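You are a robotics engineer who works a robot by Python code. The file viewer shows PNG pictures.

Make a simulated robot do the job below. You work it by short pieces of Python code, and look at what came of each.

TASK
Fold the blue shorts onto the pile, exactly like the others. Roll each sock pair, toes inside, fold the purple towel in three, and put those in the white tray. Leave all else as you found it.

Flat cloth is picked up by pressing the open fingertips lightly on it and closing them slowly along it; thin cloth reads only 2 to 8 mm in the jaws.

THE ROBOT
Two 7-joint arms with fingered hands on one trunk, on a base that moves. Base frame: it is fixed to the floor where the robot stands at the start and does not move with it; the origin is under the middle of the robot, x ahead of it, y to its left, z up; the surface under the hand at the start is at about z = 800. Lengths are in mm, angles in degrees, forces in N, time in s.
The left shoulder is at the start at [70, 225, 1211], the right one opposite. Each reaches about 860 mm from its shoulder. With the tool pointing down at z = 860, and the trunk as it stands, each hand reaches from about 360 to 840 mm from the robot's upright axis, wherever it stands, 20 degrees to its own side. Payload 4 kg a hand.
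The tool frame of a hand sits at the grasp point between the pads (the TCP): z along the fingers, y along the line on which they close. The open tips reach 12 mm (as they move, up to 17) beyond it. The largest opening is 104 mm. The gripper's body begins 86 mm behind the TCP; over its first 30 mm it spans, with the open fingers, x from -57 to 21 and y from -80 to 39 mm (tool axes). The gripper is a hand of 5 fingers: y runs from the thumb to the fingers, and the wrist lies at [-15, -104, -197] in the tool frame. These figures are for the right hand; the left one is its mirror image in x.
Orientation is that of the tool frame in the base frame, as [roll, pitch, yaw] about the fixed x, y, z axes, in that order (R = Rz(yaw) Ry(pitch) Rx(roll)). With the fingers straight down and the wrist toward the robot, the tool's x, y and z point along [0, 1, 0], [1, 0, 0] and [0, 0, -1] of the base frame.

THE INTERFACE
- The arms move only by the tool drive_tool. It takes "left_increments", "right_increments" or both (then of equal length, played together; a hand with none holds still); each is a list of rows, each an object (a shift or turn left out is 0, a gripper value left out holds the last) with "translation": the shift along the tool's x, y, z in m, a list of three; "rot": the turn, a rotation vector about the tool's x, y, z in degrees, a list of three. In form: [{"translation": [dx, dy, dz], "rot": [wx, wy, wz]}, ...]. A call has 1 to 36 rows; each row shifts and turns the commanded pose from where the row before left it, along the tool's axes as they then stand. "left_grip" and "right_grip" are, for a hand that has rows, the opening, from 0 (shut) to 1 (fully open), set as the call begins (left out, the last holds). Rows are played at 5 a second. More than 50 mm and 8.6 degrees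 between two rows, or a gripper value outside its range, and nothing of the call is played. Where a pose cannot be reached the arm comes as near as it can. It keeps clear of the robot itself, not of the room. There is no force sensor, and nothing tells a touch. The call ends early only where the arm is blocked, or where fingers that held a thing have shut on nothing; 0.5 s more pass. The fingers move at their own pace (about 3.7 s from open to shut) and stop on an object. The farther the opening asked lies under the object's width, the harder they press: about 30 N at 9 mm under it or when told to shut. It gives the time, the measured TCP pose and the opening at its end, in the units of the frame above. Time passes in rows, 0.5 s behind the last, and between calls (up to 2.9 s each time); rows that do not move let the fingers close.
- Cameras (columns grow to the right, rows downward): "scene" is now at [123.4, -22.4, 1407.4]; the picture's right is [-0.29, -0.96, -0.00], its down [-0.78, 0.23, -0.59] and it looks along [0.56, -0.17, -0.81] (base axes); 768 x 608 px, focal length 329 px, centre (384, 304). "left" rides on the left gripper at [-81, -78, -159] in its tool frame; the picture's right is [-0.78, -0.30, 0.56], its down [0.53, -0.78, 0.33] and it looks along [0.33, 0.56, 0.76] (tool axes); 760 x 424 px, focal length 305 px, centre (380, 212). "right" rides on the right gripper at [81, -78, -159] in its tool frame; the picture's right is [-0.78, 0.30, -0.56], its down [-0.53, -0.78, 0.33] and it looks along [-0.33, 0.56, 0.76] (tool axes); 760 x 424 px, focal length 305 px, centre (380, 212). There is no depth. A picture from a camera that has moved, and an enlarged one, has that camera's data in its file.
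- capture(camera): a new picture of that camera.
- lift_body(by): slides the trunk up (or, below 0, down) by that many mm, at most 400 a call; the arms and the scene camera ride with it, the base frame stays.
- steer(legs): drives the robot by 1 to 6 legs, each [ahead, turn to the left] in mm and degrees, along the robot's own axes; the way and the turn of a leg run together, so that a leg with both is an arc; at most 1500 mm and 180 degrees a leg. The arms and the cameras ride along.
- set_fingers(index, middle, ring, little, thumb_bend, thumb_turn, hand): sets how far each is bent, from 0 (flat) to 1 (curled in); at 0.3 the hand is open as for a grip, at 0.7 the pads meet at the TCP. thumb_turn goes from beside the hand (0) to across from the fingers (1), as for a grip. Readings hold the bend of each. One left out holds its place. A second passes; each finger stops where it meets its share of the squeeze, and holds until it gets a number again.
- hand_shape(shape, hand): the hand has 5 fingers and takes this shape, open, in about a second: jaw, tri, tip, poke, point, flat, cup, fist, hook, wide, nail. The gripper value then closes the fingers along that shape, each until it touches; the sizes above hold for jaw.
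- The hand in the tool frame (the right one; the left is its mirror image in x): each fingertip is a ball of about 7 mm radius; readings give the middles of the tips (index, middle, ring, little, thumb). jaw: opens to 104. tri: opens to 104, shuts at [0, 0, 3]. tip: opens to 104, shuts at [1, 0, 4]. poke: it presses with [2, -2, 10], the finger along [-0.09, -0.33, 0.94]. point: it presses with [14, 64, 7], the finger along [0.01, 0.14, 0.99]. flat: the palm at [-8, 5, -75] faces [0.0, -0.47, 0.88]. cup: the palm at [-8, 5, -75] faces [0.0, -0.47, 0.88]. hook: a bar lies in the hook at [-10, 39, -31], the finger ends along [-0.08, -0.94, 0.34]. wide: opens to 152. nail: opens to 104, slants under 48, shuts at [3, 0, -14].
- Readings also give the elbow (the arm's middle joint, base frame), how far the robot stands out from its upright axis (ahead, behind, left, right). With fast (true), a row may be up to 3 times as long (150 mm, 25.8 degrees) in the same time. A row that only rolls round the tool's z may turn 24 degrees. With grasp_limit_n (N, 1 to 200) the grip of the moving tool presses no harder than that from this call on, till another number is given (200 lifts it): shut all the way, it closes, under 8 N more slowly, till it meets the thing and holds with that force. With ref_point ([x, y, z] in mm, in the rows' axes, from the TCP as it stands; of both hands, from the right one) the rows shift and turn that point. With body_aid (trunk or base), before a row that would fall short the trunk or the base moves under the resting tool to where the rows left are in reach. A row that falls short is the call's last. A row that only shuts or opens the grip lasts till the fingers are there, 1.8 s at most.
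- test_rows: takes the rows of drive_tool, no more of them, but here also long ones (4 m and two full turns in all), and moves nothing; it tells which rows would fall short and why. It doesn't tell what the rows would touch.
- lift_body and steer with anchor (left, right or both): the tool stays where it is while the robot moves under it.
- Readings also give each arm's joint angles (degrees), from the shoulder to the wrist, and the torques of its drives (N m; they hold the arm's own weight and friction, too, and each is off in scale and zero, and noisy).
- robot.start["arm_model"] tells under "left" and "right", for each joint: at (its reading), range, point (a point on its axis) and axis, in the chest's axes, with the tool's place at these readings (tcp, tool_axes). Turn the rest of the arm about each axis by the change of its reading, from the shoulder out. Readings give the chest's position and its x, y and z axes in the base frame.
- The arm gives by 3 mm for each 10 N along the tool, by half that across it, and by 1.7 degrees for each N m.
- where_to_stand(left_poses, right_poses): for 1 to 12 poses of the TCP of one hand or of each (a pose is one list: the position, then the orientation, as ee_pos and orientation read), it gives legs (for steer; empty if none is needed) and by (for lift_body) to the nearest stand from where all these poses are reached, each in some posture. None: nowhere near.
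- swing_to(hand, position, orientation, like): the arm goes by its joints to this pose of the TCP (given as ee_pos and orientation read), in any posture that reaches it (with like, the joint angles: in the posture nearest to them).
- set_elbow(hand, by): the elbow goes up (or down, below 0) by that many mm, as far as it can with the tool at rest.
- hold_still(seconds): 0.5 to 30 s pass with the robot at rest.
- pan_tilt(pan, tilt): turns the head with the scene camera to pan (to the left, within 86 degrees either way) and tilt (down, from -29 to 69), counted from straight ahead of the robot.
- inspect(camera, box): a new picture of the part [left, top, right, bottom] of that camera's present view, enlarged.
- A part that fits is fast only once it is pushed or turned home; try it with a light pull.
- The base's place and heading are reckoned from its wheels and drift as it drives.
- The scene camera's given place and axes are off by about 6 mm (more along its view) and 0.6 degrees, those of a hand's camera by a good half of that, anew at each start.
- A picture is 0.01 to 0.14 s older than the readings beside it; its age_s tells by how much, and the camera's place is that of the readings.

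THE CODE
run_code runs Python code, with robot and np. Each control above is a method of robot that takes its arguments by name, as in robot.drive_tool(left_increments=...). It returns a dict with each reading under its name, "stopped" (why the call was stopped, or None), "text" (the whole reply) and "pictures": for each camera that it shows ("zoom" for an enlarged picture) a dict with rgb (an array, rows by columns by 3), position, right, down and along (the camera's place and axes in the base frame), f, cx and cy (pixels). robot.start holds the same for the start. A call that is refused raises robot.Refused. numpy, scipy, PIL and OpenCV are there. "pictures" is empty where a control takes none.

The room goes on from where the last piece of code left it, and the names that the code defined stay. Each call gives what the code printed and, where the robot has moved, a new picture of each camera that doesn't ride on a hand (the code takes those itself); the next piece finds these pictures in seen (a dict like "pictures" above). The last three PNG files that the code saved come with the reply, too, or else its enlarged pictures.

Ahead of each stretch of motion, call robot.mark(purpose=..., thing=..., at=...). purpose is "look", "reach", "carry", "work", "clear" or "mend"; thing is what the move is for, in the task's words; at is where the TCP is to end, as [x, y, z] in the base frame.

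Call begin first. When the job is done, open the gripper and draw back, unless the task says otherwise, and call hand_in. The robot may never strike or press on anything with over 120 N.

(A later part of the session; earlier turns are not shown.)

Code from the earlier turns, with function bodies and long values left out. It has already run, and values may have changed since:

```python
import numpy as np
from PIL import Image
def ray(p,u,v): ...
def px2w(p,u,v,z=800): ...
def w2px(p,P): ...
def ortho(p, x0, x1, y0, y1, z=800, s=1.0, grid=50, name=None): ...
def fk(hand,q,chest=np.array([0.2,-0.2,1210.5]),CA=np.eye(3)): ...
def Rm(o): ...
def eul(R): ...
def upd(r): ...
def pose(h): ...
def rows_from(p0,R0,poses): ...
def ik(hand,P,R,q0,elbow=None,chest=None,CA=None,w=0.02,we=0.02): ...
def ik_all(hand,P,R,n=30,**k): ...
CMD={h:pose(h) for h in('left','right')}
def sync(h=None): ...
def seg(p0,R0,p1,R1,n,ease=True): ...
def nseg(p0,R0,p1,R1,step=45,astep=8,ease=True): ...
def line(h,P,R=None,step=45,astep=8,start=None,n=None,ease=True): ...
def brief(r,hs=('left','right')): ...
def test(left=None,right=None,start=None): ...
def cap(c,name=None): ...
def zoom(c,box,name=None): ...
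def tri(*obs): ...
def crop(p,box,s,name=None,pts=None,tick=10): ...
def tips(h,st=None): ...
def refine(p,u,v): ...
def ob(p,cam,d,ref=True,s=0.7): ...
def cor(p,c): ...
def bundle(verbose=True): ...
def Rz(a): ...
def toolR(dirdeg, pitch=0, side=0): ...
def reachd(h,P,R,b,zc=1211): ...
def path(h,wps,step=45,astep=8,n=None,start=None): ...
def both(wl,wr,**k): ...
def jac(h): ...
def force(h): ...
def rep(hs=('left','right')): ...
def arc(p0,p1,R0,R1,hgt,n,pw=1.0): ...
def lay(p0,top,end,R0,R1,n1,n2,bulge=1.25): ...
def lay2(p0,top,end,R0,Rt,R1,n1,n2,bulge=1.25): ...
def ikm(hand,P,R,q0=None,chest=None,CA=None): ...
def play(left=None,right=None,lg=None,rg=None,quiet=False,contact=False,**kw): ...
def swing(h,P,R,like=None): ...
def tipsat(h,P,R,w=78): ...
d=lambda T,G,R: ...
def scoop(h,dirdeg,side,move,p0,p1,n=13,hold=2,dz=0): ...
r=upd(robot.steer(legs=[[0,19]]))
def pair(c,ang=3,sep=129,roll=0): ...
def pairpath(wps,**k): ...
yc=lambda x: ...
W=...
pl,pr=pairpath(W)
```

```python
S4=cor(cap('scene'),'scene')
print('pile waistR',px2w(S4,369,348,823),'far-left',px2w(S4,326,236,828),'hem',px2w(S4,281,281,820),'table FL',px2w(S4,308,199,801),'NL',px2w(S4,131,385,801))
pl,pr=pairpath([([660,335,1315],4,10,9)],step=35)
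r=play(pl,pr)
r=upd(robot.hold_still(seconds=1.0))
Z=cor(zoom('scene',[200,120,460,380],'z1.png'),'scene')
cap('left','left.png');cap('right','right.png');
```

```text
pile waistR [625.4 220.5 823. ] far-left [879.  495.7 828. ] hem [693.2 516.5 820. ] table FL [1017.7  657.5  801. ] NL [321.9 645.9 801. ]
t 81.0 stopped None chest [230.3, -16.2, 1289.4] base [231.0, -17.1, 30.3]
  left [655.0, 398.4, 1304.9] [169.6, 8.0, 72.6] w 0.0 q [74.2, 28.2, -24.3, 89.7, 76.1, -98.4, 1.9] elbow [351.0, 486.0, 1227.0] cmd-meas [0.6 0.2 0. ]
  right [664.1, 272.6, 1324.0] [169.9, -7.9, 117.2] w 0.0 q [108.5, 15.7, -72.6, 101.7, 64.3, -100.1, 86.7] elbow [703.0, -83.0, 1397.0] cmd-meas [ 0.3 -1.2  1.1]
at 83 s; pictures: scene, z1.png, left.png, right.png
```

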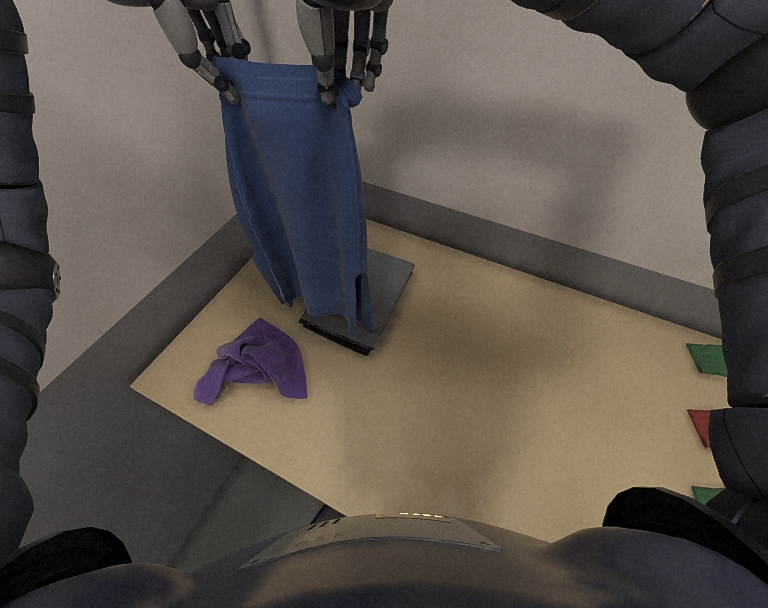

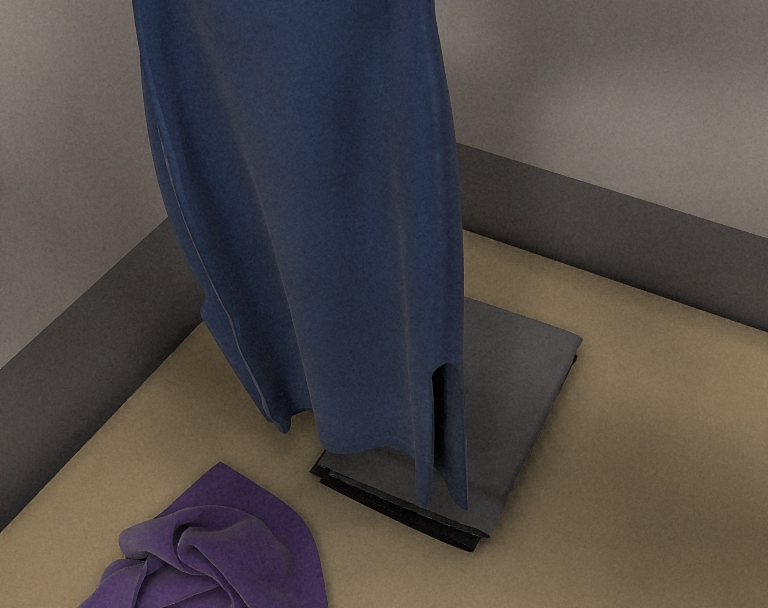

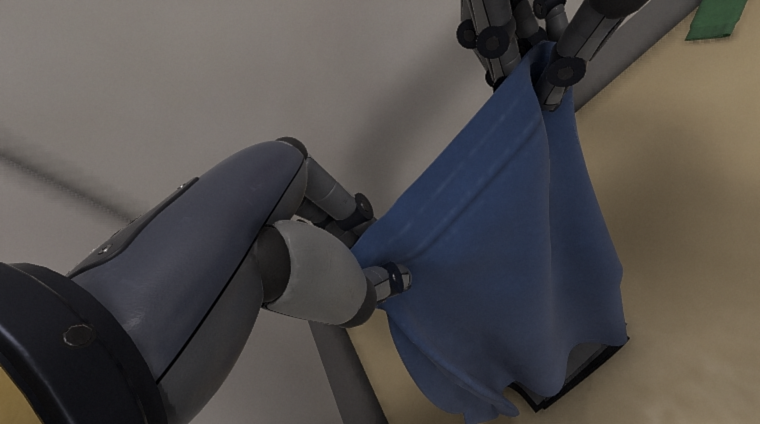

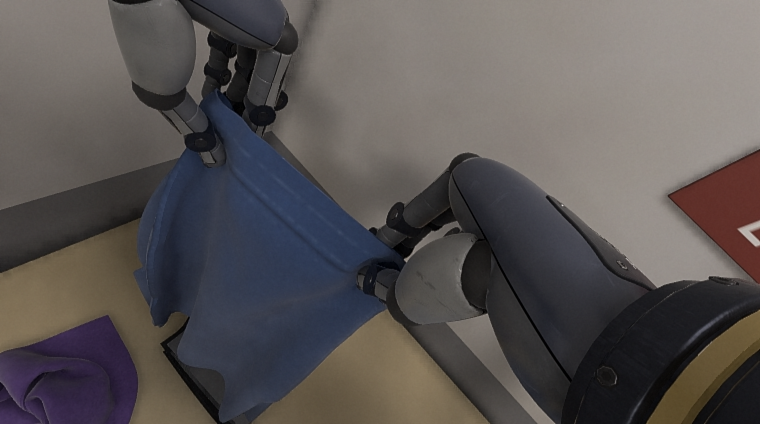

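```python
Rc=cor(cap('right'),'right');Lc=cor(cap('left'),'left')
print('inner upper',tri((Z,425,507),(Rc,222,420)),'outer',tri((Z,286,433),(Rc,160,326)),tri((Z,286,433),(Lc,517,415)))
print('pile waistR',px2w(Z,490,535,823),'waistL',px2w(Z,320,466,824),'far R',px2w(Z,582,339,828))
```

```text
inner upper (array([603.4, 252.1, 888.8]), np.float64(4.8)) outer (array([619.2, 425.6, 866.2]), np.float64(0.9)) (array([621. , 432.9, 856.8]), np.float64(1.9))
pile waistR [629.6 206.9 823. ] waistL [619.7 397.1 824. ] far R [893.3 227.  828. ]
at 85 s; pictures: none, as the robot has not moved
```

```python
yc=lambda x: 300+(x-630)*0.076
pl,pr=pairpath([([735,310,1288],4,10,4),([815,314,1192],4,16,0),([902,321,1098],4,24,0)],step=25)
r=test(pl,pr)
if 'every row' in r['text']:
    r=play(pl,pr)
    Z=cor(zoom('scene',[230,190,450,380],'z1.png'),'scene')
    Lc=cor(cap('left','left.png'),'left');Rc=cor(cap('right','right.png'),'right')
```

```text
every row is in reach
left fingertips at the last pose, as now bent (base frame): [[901.0, 375.0, 1097.0], [906.0, 393.0, 1095.0], [906.0, 411.0, 1095.0], [908.0, 426.0, 1105.0], [889.0, 384.0, 1092.0]]
right fingertips at the last pose, as now bent (base frame): [[910.0, 266.0, 1097.0], [918.0, 251.0, 1097.0], [920.0, 232.0, 1095.0], [926.0, 216.0, 1105.0], [902.0, 254.0, 1094.0]]
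t 88.9 stopped None chest [231.0, -17.1, 1290.2] base [231.0, -17.1, 30.3]
  left [898.4, 384.1, 1097.6] [155.7, 7.5, 70.7] w 0.0 q [70.2, 1.8, -27.2, 33.3, 70.9, -54.8, -43.0] elbow [450.0, 373.0, 1195.0] cmd-meas [-0.9  1.2  0.4]
  right [907.1, 256.2, 1097.4] [155.9, -7.1, 119.3] w 0.0 q [80.9, 31.7, -86.9, 88.3, 25.4, -57.6, 80.6] elbow [732.0, -166.0, 1245.0] cmd-meas [-0.6  0.5  0.6]
at 89 s; pictures: scene, z1.png, left.png, right.png
```

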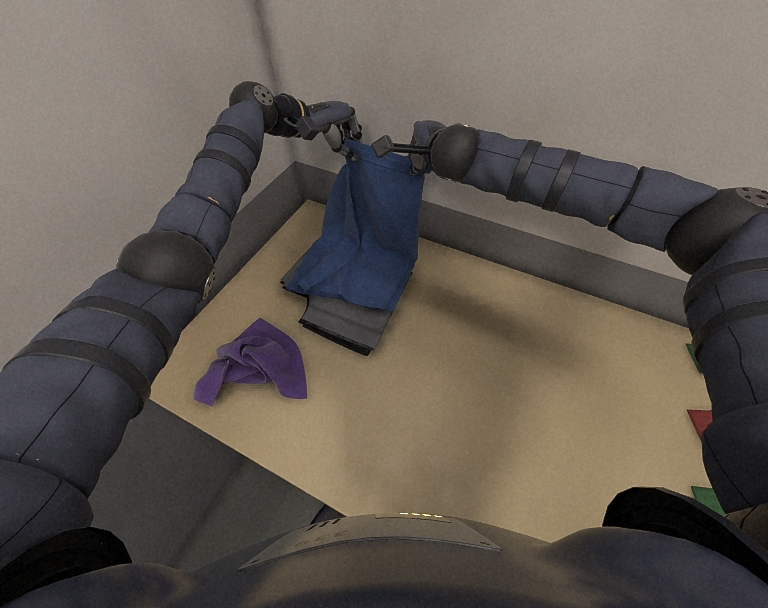

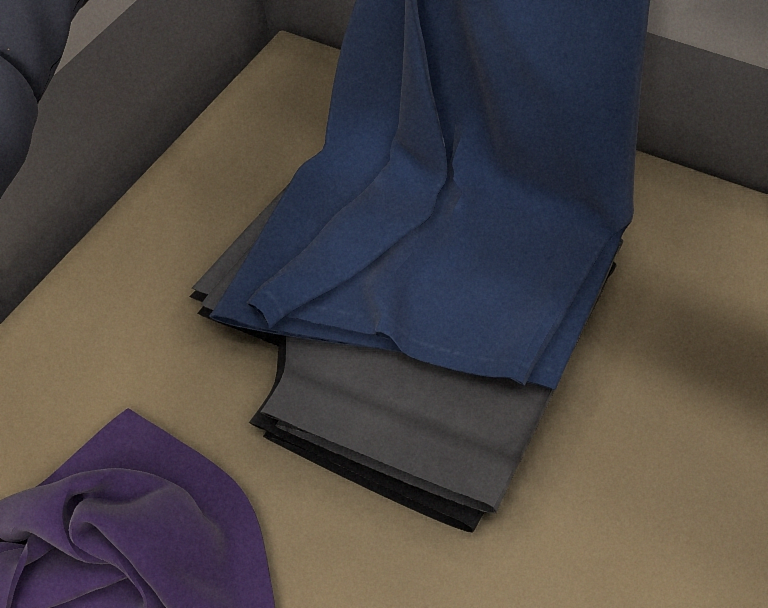

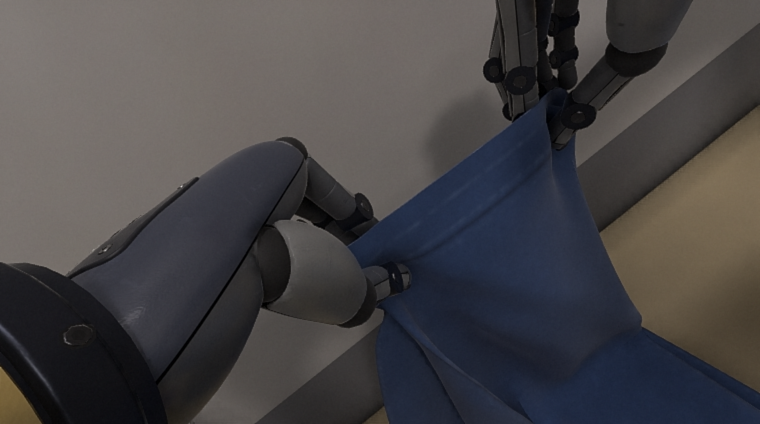

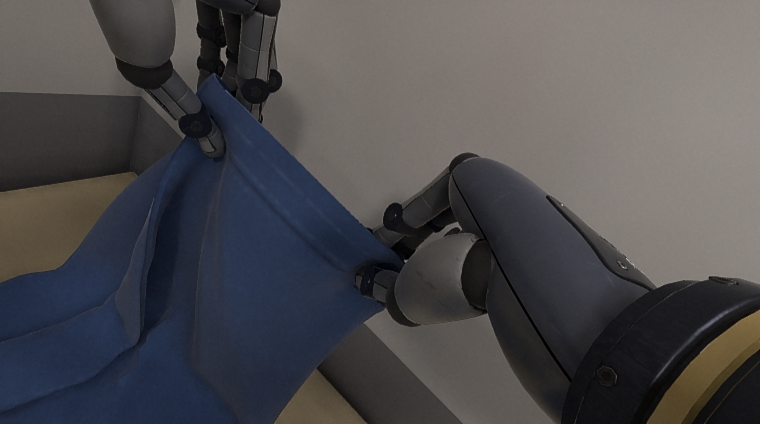

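```python
robot.mark(purpose='mend',thing='blue shorts',at=[715,375,1310])
def pairpath(wps,**k):
    wl=[];wr=[]
    for w in wps:
        c,ang,pit,roll=w[:4]; ex=w[4] if len(w)>4 else 0
        a,b=pair(c,ang,roll=roll); wl.append((a,toolR(ang-20+ex,pit,-8))); wr.append((b,toolR(ang+22,pit,8)))
    return both(wl,wr,**k)
pl,pr=pairpath([([815,314,1200],0,16,3,-5),([722,325,1318],-10,10,9,-20)],step=30)
r=test(pl,pr)
if 'every row' in r['text']:
    r=play(pl,pr); upd(robot.hold_still(seconds=1.0))
    Z=cor(zoom('scene',[230,150,450,380],'z1.png'),'scene')
    Lc=cor(cap('left','left.png'),'left');Rc=cor(cap('right','right.png'),'right')
```

```text
every row is in reach
left fingertips at the last pose, as now bent (base frame): [[731.0, 377.0, 1305.0], [743.0, 390.0, 1304.0], [754.0, 404.0, 1304.0], [766.0, 414.0, 1315.0], [725.0, 393.0, 1304.0]]
right fingertips at the last pose, as now bent (base frame): [[713.0, 274.0, 1326.0], [720.0, 253.0, 1324.0], [717.0, 235.0, 1325.0], [721.0, 219.0, 1335.0], [703.0, 262.0, 1324.0]]
t 92.7 stopped None chest [230.4, -16.9, 1289.3] base [231.0, -17.1, 30.3]
  left [731.8, 387.0, 1308.6] [169.7, 7.8, 38.4] w 0.0 q [92.2, 11.9, -33.1, 39.5, 88.5, -103.6, -45.2] elbow [428.0, 426.0, 1318.0] cmd-meas [ 1.3  0.7 -0.7]
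  right [710.6, 262.5, 1327.6] [169.8, -8.1, 103.5] w 0.0 q [112.7, 15.7, -79.2, 95.4, 64.9, -102.3, 93.3] elbow [696.1, -87.0, 1417.0] cmd-meas [ 0.3 -0.2  0.5]
at 94 s; pictures: scene, z1.png, left.png, right.png
```

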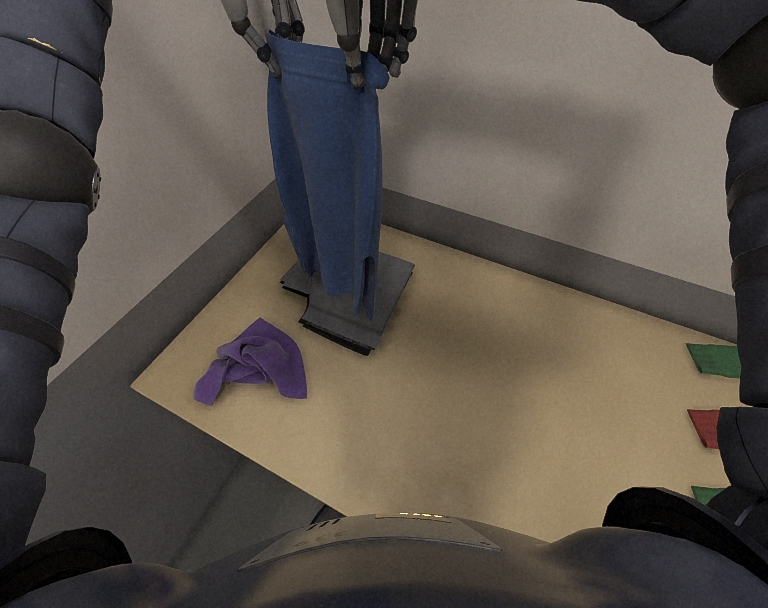

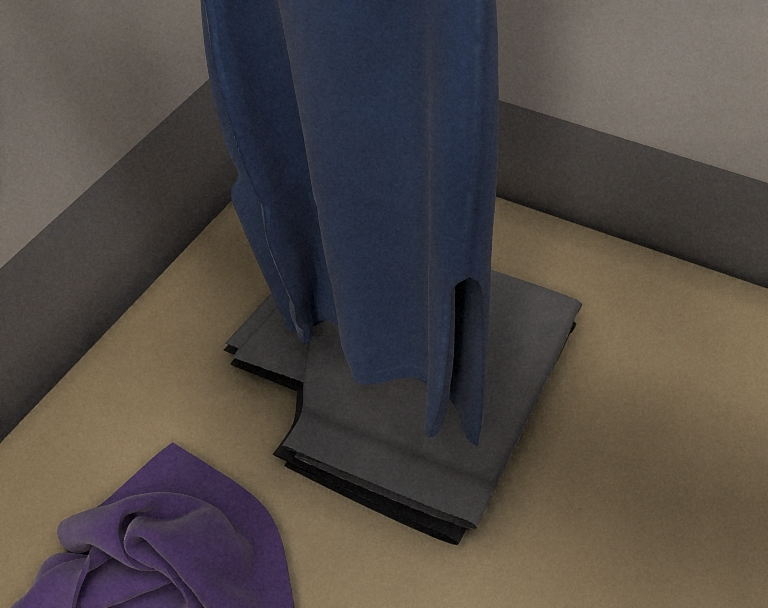

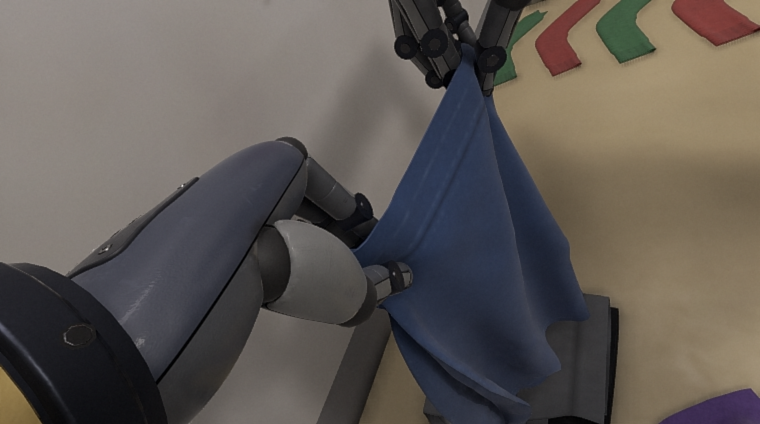

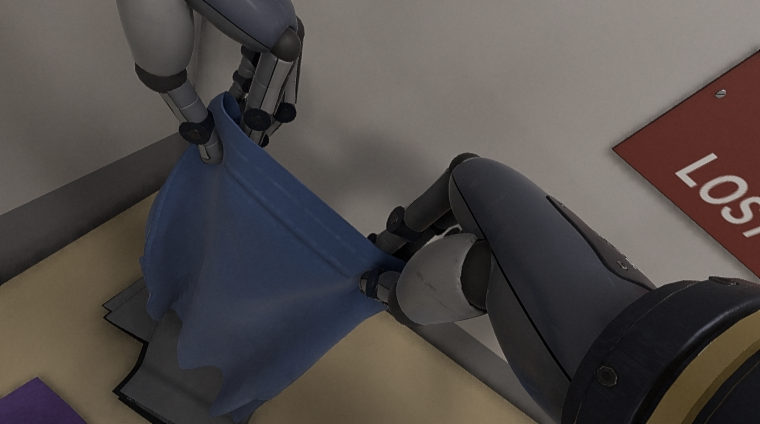

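```python
Zl=cor(zoom('left',[400,230,640,424]),'left');Zr=cor(zoom('right',[100,220,320,424]),'right')
def br(im): return np.clip((im/255.)**0.6*255*1.15,0,255).astype(np.uint8)
a=ortho(Zl,600,850,200,520,z=868,s=2.4,grid=50);b=ortho(Zr,600,850,200,520,z=868,s=2.4,grid=50);c=ortho(Z,600,850,200,520,z=868,s=2.4,grid=50)
Image.fromarray(br(a)).save('z1.png');Image.fromarray(br(b)).save('z2.png');Image.fromarray(br(c)).save('z3.png')
print(Lc['position'],Rc['position'])
```

```text
[ 624.4  431.9 1454.9] [ 594.9  295.  1480. ]
at 97 s; pictures: z1.png, z2.png, z3.png
```

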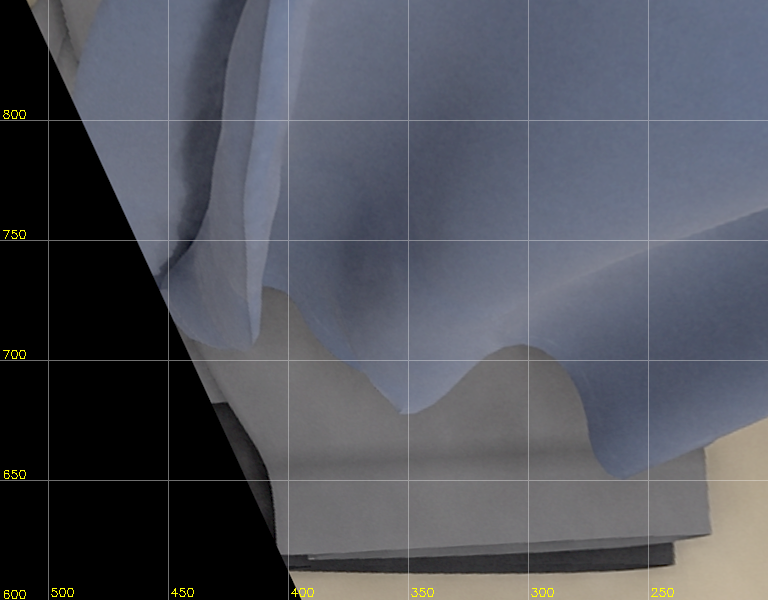

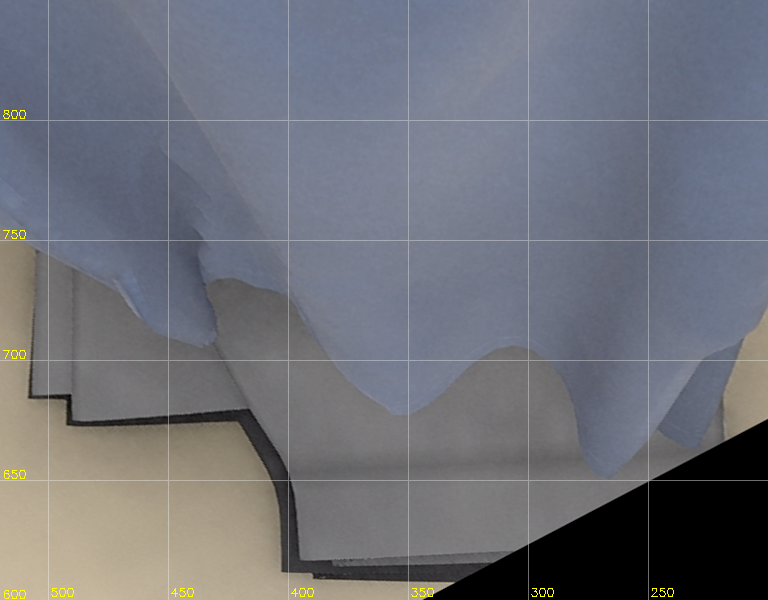

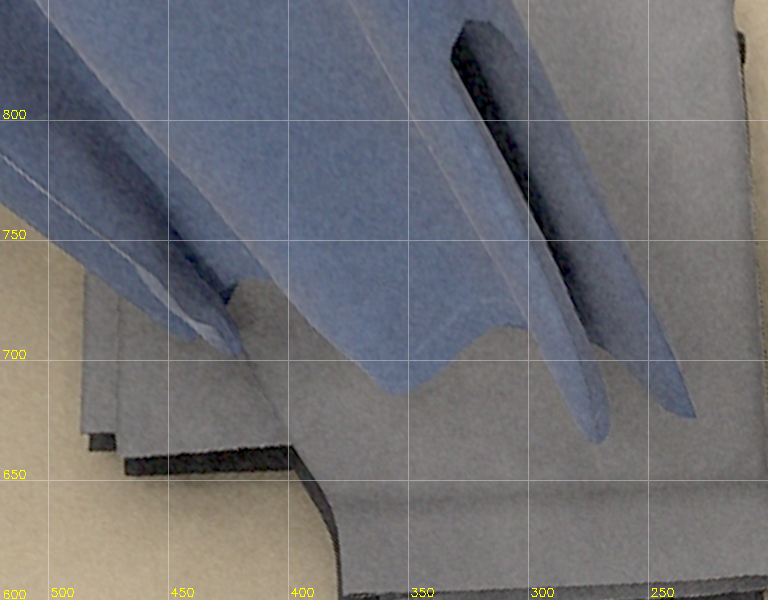

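```python
robot.mark(purpose='mend',thing='blue shorts',at=[915,-5,825])
r=upd(robot.steer(legs=[[-48,-32]])); sync(); brief(r)
W=[([525,-68,1300],-5,-5,4,-15),([530,-68,1252],-5,-5,4,-15),([620,-70,1165],0,0,0,-8),([820,-70,945],0,12,0,0),([918,-70,835],0,25,0,0)]
pl,pr=pairpath(W,step=30)
test(pl,pr);print(len(pl))
```

```text
t 100.0 stopped None chest [185.7, -29.4, 1289.5] base [184.3, -29.6, -0.6]
  left [823.5, 59.5, 1307.7] [169.8, 7.8, 7.6] w 0.0 q [92.1, 11.9, -33.1, 39.5, 88.4, -103.5, -45.2] elbow [582.0, 249.0, 1318.0] cmd-meas [0. 0. 0.]
  right [741.5, -36.5, 1327.6] [169.9, -7.9, 72.6] w 0.0 q [112.6, 15.6, -79.1, 95.1, 64.9, -102.5, 93.0] elbow [549.0, -328.0, 1417.0] cmd-meas [0. 0. 0.]
every row is in reach
left fingertips at the last pose, as now bent (base frame): [[922.0, -15.0, 834.0], [926.0, 2.0, 832.0], [929.0, 20.0, 832.0], [932.0, 35.0, 842.0], [909.0, -7.0, 829.0]]
right fingertips at the last pose, as now bent (base frame): [[918.0, -128.0, 834.0], [929.0, -142.0, 834.0], [930.0, -161.0, 833.0], [934.0, -177.0, 842.0], [914.0, -141.0, 830.0]]
40
at 100 s; pictures: scene
```

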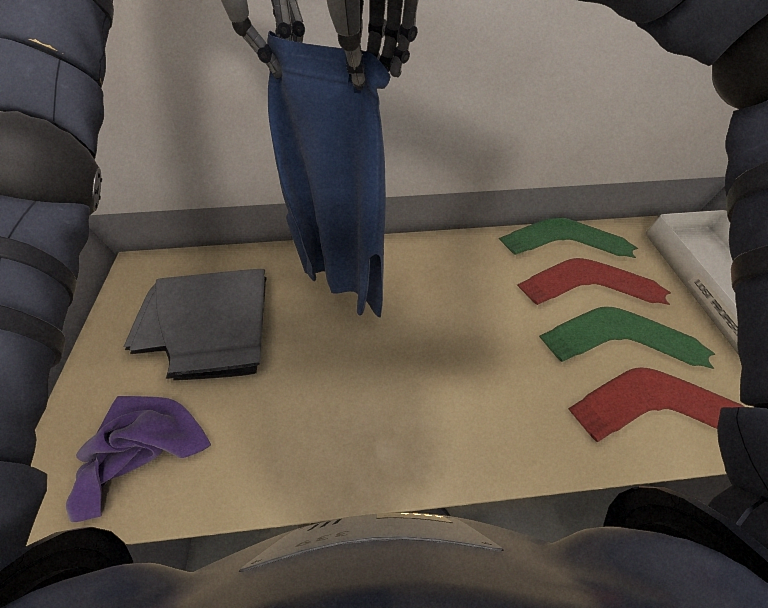

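```python
PILE=cor(zoom('scene',[110,255,290,395]),'scene')
pl,pr=pairpath(W[:1],step=28); pl+=[pl[-1]]*3; pr+=[pr[-1]]*3
play(pl,pr,quiet=True)
pl,pr=pairpath(W[1:4],step=28)
r=play(pl,pr)
Z=cor(zoom('scene',[270,250,520,520],'z1.png'),'scene')
ortho(Z,380,980,-260,220,z=808,s=1.6,name='o.png');
```

```text
t 111.9 stopped None chest [185.5, -29.8, 1289.6] base [184.3, -29.6, -0.6]
  left [819.1, -6.2, 945.2] [168.0, 7.9, 68.2] w 0.0 q [56.7, 28.0, -73.0, 87.6, 32.1, -46.4, 50.0] elbow [513.0, 330.0, 1130.0] cmd-meas [ 0.9  0.7 -0.2]
  right [819.5, -134.7, 945.5] [168.0, -8.0, 113.4] w 0.0 q [64.3, 38.9, -83.8, 89.1, 43.1, -35.1, 46.5] elbow [495.0, -449.0, 1175.0] cmd-meas [ 0.5  0.2 -0.5]
at 112 s; pictures: scene, z1.png, o.png
```

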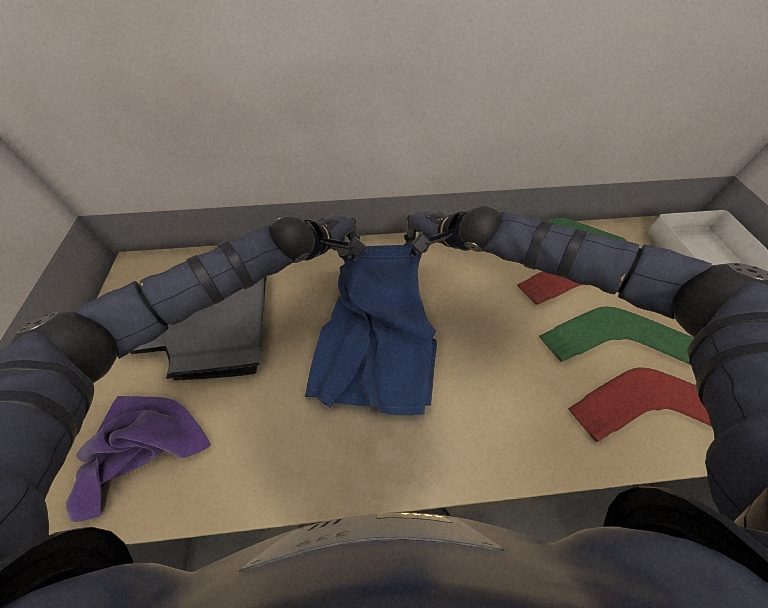

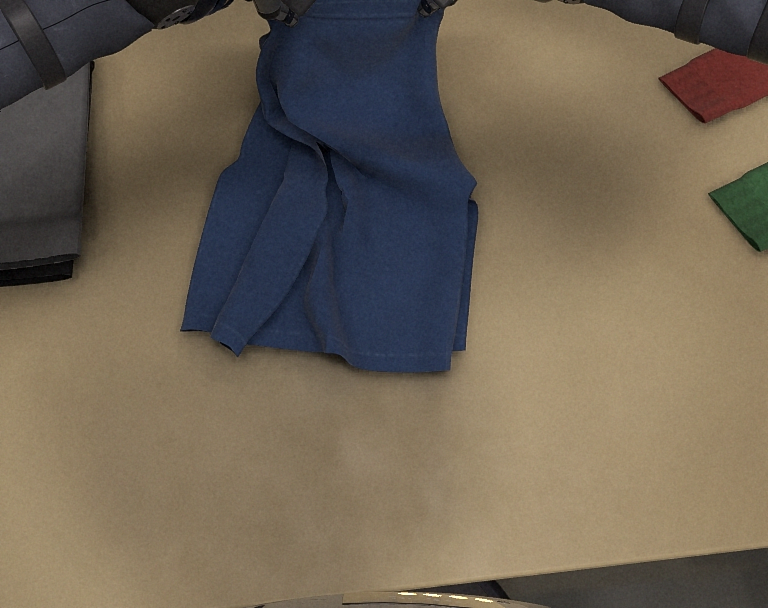

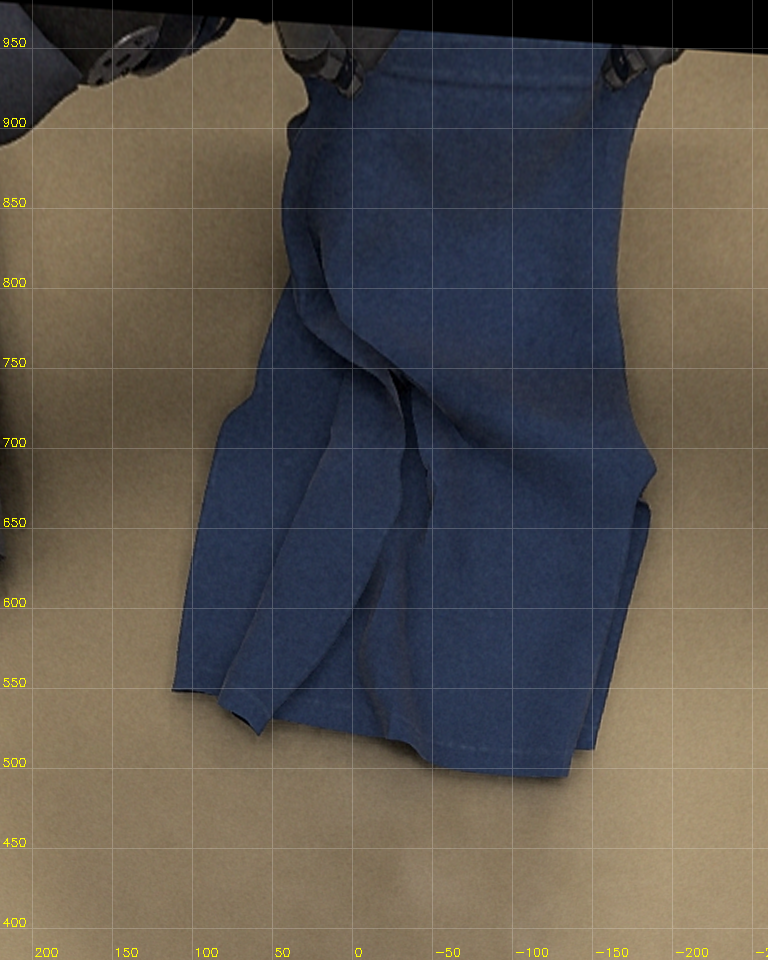

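```python
pl,pr=pairpath([([905,-76,932],-2,-3,0,0)],step=25)
r=test(pl,pr)
if 'every row' in r['text']:
    play(pl,pr)
    r=upd(robot.lift_body(by=-105)); sync(); brief(r)
    Z=cor(zoom('scene',[270,200,520,470],'z1.png'),'scene')
    ortho(Z,380,1030,-260,220,z=808,s=1.5,name='o.png'); cap('right','right.png');
```

```text
every row is in reach
left fingertips at the last pose, as now bent (base frame): [[909.0, -21.0, 928.0], [913.0, -3.0, 927.0], [916.0, 14.0, 928.0], [925.0, 28.0, 938.0], [897.0, -11.0, 930.0]]
right fingertips at the last pose, as now bent (base frame): [[902.0, -133.0, 930.0], [912.0, -149.0, 927.0], [911.0, -167.0, 929.0], [919.0, -182.0, 939.0], [897.0, -147.0, 930.0]]
t 113.7 stopped None chest [184.8, -29.3, 1289.4] base [184.3, -29.6, -0.6]
  left [906.0, -11.7, 932.5] [-177.1, 8.3, 68.3] w 0.0 q [68.7, 7.2, -72.7, 41.2, 66.1, -48.4, 13.3] elbow [567.0, 214.0, 1175.0] cmd-meas [ 1.3  0.2 -0.5]
  right [902.4, -139.9, 932.9] [-177.0, -7.9, 109.5] w 0.0 q [73.2, 19.1, -86.5, 49.3, 79.8, -43.4, 12.8] elbow [557.0, -347.0, 1199.0] cmd-meas [ 0.3 -0.6 -0.9]
t 115.6 stopped None chest [184.5, -29.5, 1185.4] base [184.3, -29.6, -0.6]
  left [906.7, -12.5, 829.8] [-177.4, 8.2, 68.3] w 0.0 q [69.1, 7.3, -73.8, 41.2, 66.9, -47.8, 13.6] elbow [568.0, 215.0, 1073.0] cmd-meas [0. 0. 0.]
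  right [902.3, -140.5, 830.8] [-177.1, -8.1, 109.5] w 0.0 q [73.5, 19.3, -86.9, 49.5, 80.3, -43.2, 12.9] elbow [557.0, -348.0, 1096.0] cmd-meas [0. 0. 0.]
at 116 s; pictures: scene, z1.png, o.png, right.png
```

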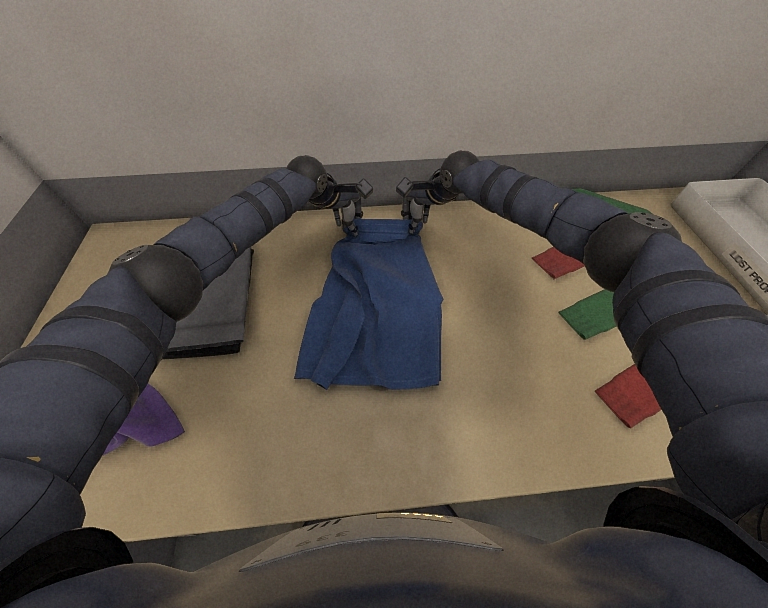

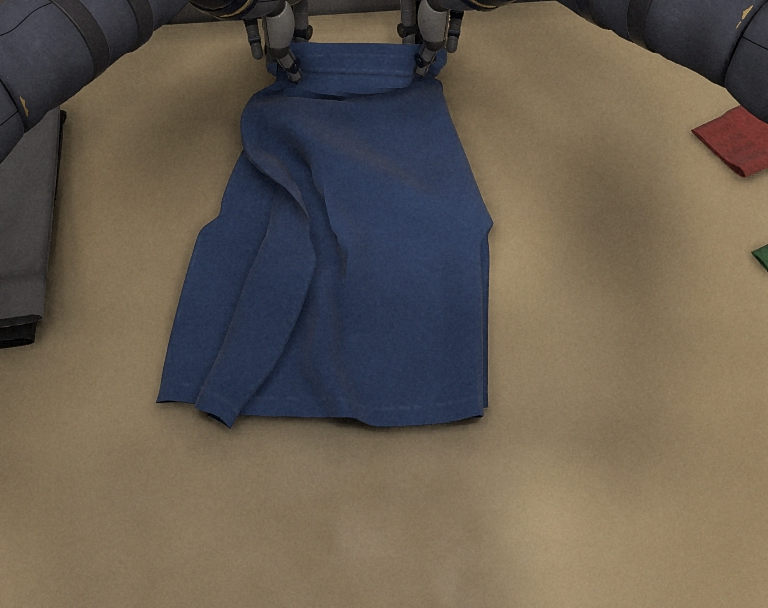

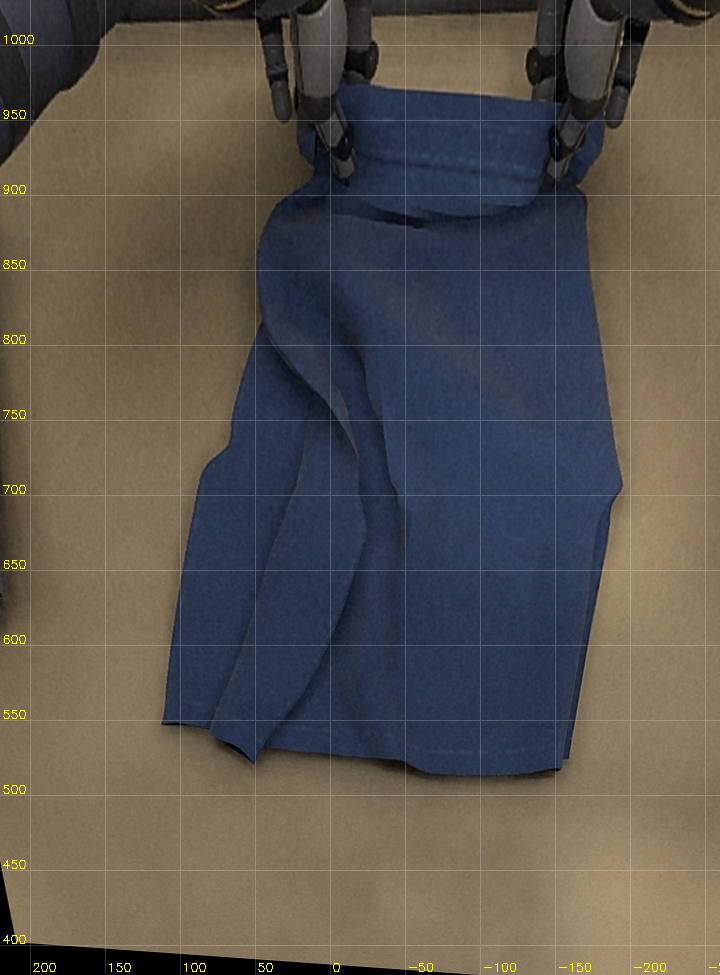

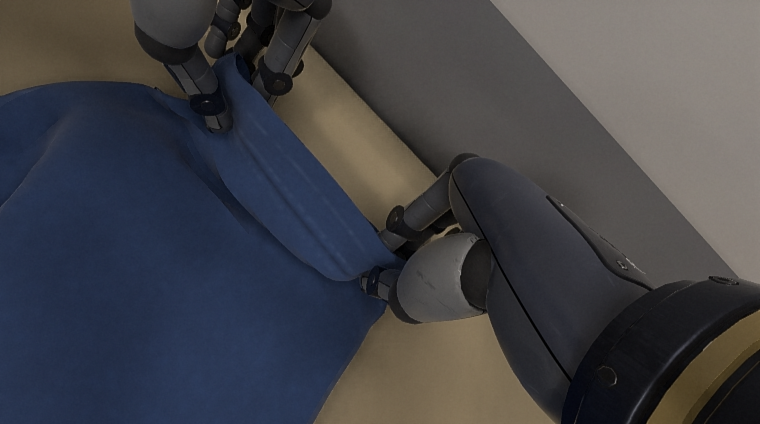

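```python
robot.mark(purpose='mend',thing='blue shorts',at=[495,72,812])
P0,R0=CMD['left']
p0=line('left',P0+[4,0,3],n=4)
p1=path('left',[(P0+[0,5,55],R0),([700,30,895],toolR(-55,0,-3)),([570,33,860],toolR(-97,1.4)),([570,33,835],toolR(-97,1.4))],start=p0[-1])
r=test(p0+p1)
if 'every row' in r['text']:
    play(p0+p1,lg=1.0)
    Z=cor(zoom('scene',[270,200,520,470],'z1.png'),'scene'); cap('right','right.png'); cap('left','left.png')
```

```text
every row is in reach
left fingertips at the last pose, as now bent (base frame): [[562.0, 28.0, 830.0], [580.0, 29.0, 831.0], [598.0, 30.0, 834.0], [611.0, 27.0, 846.0], [568.0, 43.0, 831.0]]
t 119.9 stopped None chest [184.9, -29.2, 1184.8] base [184.3, -29.6, -0.6]
  left [569.1, 33.3, 834.1] [178.9, 0.4, -6.9] w 98.0 q [58.4, 46.4, -81.3, 114.7, 86.3, -53.6, -36.6] elbow [467.0, 418.0, 1061.0] cmd-meas [ 0.9 -0.3  0.9]
at 120 s; pictures: scene, z1.png, right.png, left.png
```

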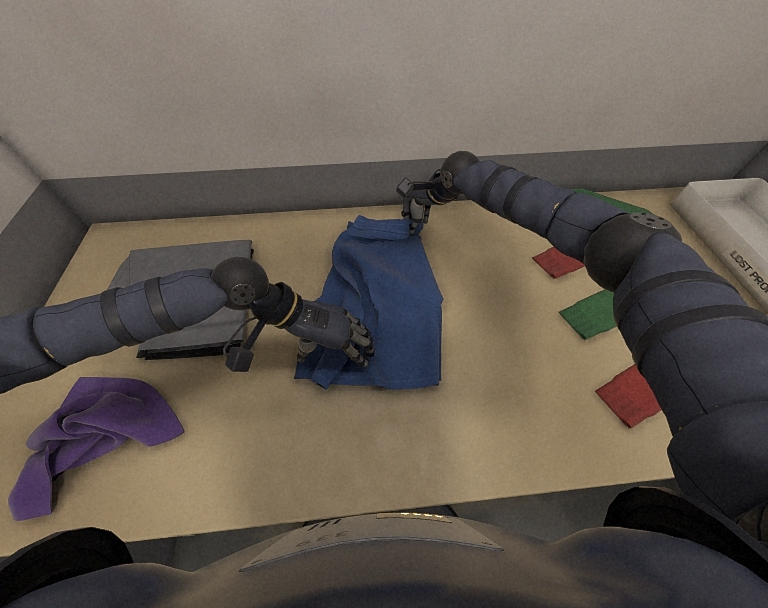

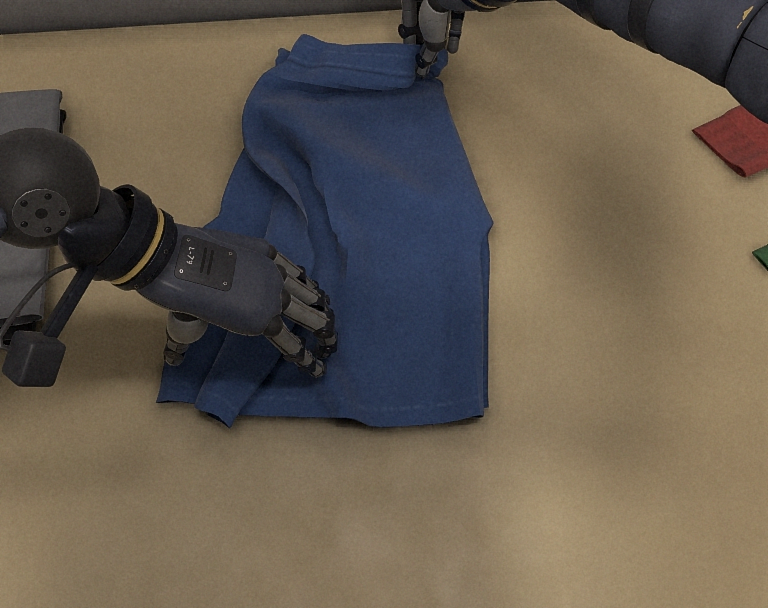

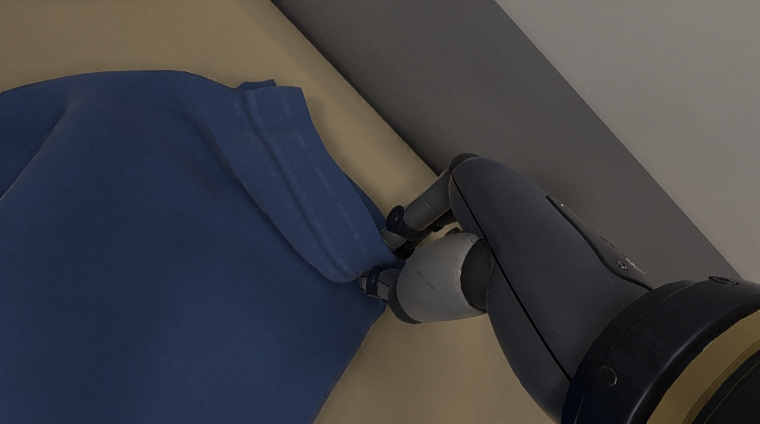

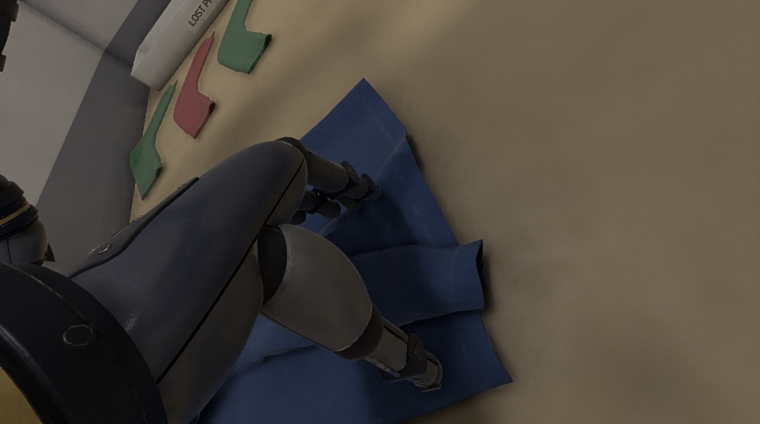

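```python
p0=line('left',[570,33,811.5],toolR(-97,1.4),n=3)
p1=line('left',[500,70,811.5],toolR(-90,1.4),step=12,start=p0[-1])
r=play(p0+p1,contact=True)
Z=cor(zoom('scene',[270,200,520,470],'z1.png'),'scene'); cap('right','right.png'); ortho(Z,380,1030,-260,220,z=808,s=1.5,name='o.png');
```

```text
t 122.7 stopped None chest [184.7, -29.4, 1184.8] base [184.3, -29.6, -0.6]
  left [501.0, 69.6, 813.1] [178.4, 0.1, 0.4] w 95.8 q [49.4, 58.5, -83.0, 128.6, 71.7, -45.6, -25.0] elbow [405.0, 464.0, 1063.0] cmd-meas [-1.   0.4 -1.6]
at 123 s; pictures: scene, z1.png, right.png, o.png
```

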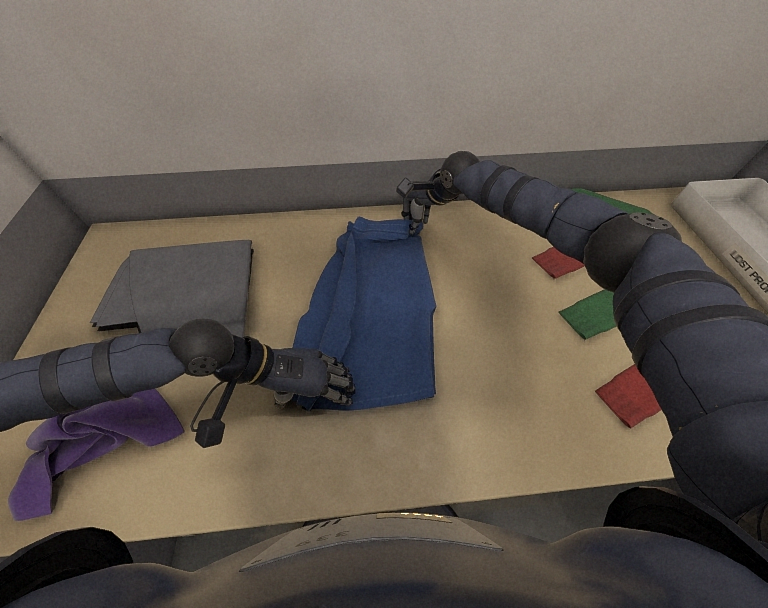

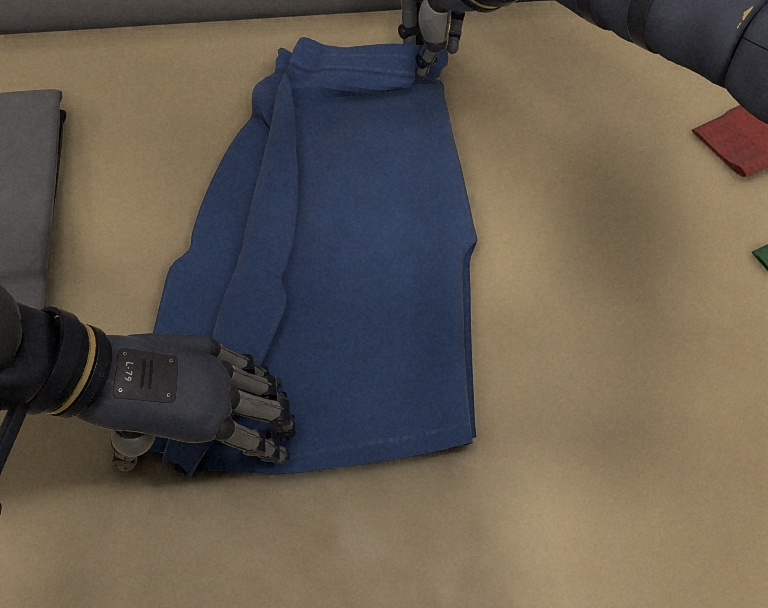

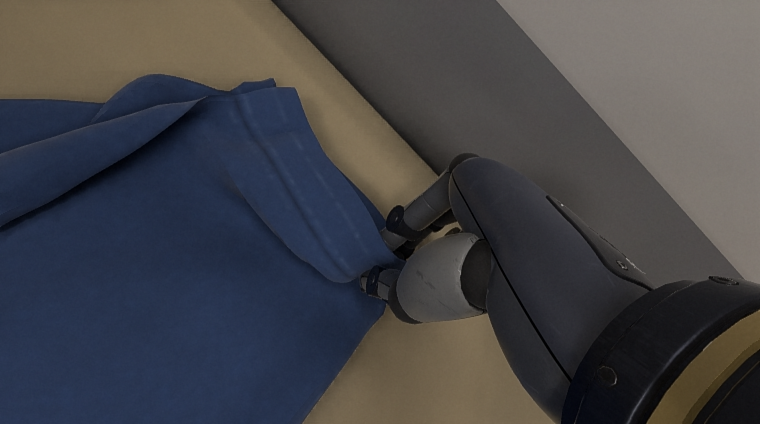

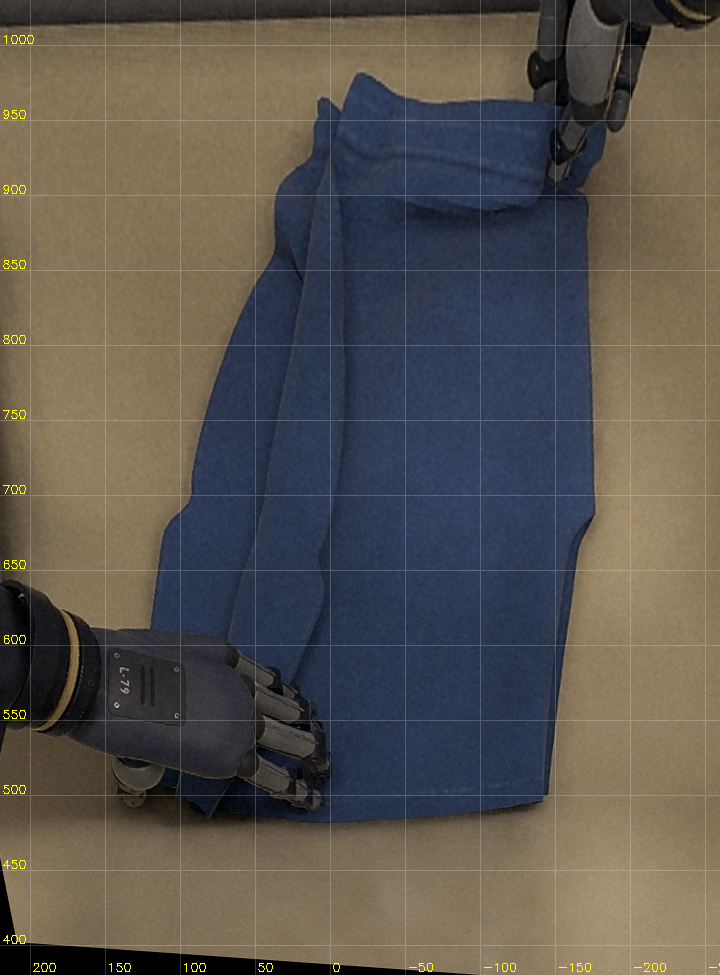

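```python
Lc=cor(cap('left','left.png'),'left'); Zr=cor(zoom('right',[80,40,440,330],'right.png'),'right'); Z=cor(zoom('scene',[310,190,450,300],'z1.png'),'scene')
```

```text
at 126 s; pictures: left.png, right.png, z1.png
```

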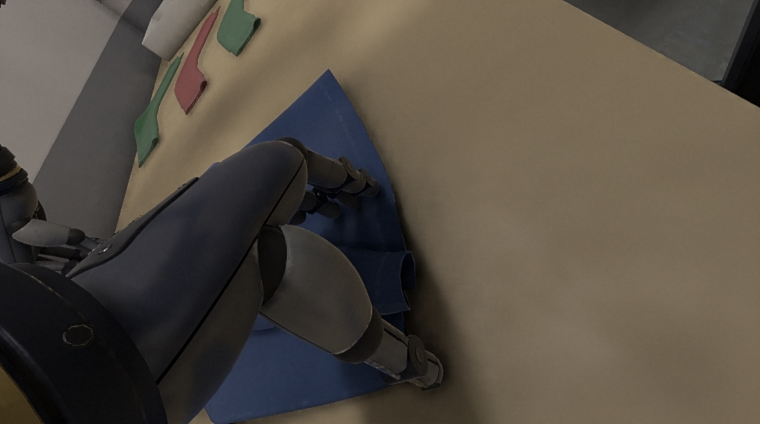

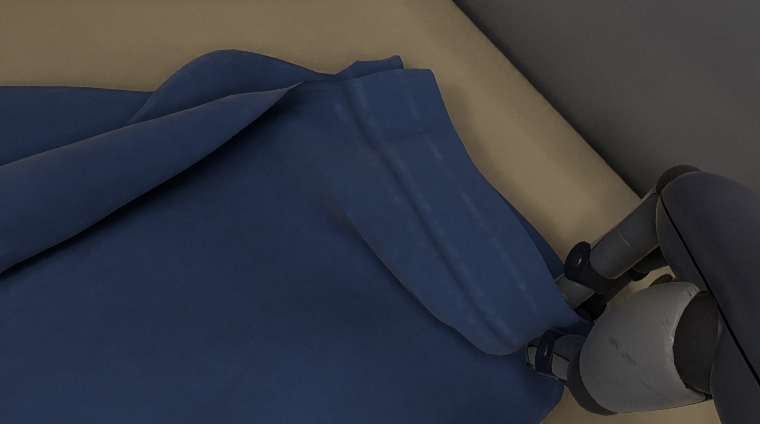

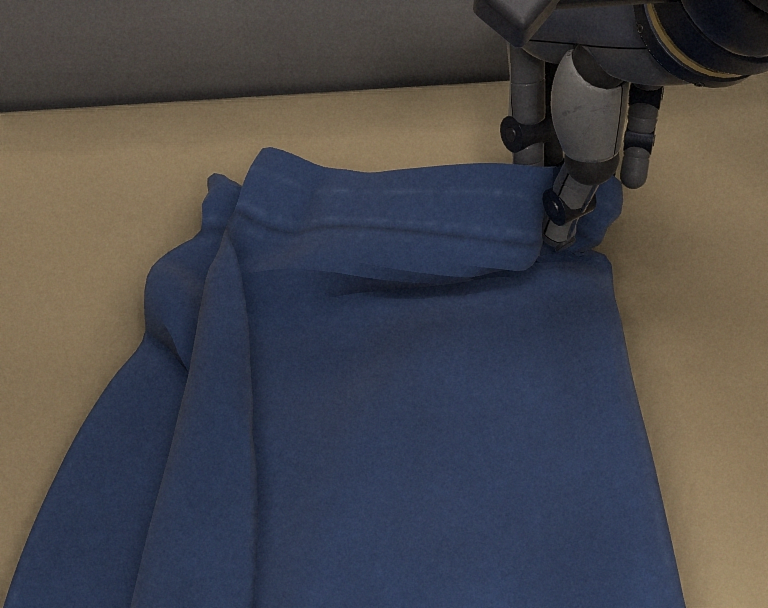

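```python
Pr,Rr=CMD['right']
pr=line('right',[926,-142,826],toolR(20,-3,8),n=4)
pl=[CMD['left']]*3
RB=toolR(-13,1)
pl+=path('left',[([505,70,850],toolR(-85,1)),([690,-45,860],toolR(-20,1)),([696,-52,835],RB),([696,-52,819],RB)])
pl+=line('left',[728,100,818],RB,step=14,start=pl[-1],ease=False)
pl+=line('left',[735,115,860],RB,step=20,start=pl[-1],ease=False)
r=test(pl,pr)
if 'every row' in r['text']:
    play(pl,pr)
    Z=cor(zoom('scene',[270,200,520,470],'z1.png'),'scene'); Rc=cor(cap('right','right.png'),'right'); Lc=cor(cap('left','left.png'),'left')
```

```text
every row is in reach
left fingertips at the last pose, as now bent (base frame): [[790.0, 96.0, 856.0], [794.0, 113.0, 855.0], [799.0, 129.0, 860.0], [799.0, 145.0, 879.0], [675.0, 129.0, 857.0]]
right fingertips at the last pose, as now bent (base frame): [[926.0, -134.0, 820.0], [935.0, -149.0, 817.0], [935.0, -169.0, 819.0], [943.0, -183.0, 829.0], [920.0, -147.0, 820.0]]
t 134.7 stopped None chest [185.1, -29.5, 1184.1] base [184.3, -29.6, -0.6]
  left [733.7, 115.3, 859.0] [179.5, -0.2, 76.9] w 95.2 q [51.3, 44.2, -64.9, 110.1, 35.7, -69.9, 49.7] elbow [459.0, 410.0, 1035.0] cmd-meas [ 1.3 -0.3  1. ]
  right [925.1, -142.5, 823.1] [-177.0, -8.0, 109.5] w 0.0 q [72.8, 12.9, -83.4, 35.8, 84.9, -43.8, 2.0] elbow [564.0, -313.0, 1090.0] cmd-meas [0.9 0.5 2.9]
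at 135 s; pictures: scene, z1.png, right.png, left.png
```

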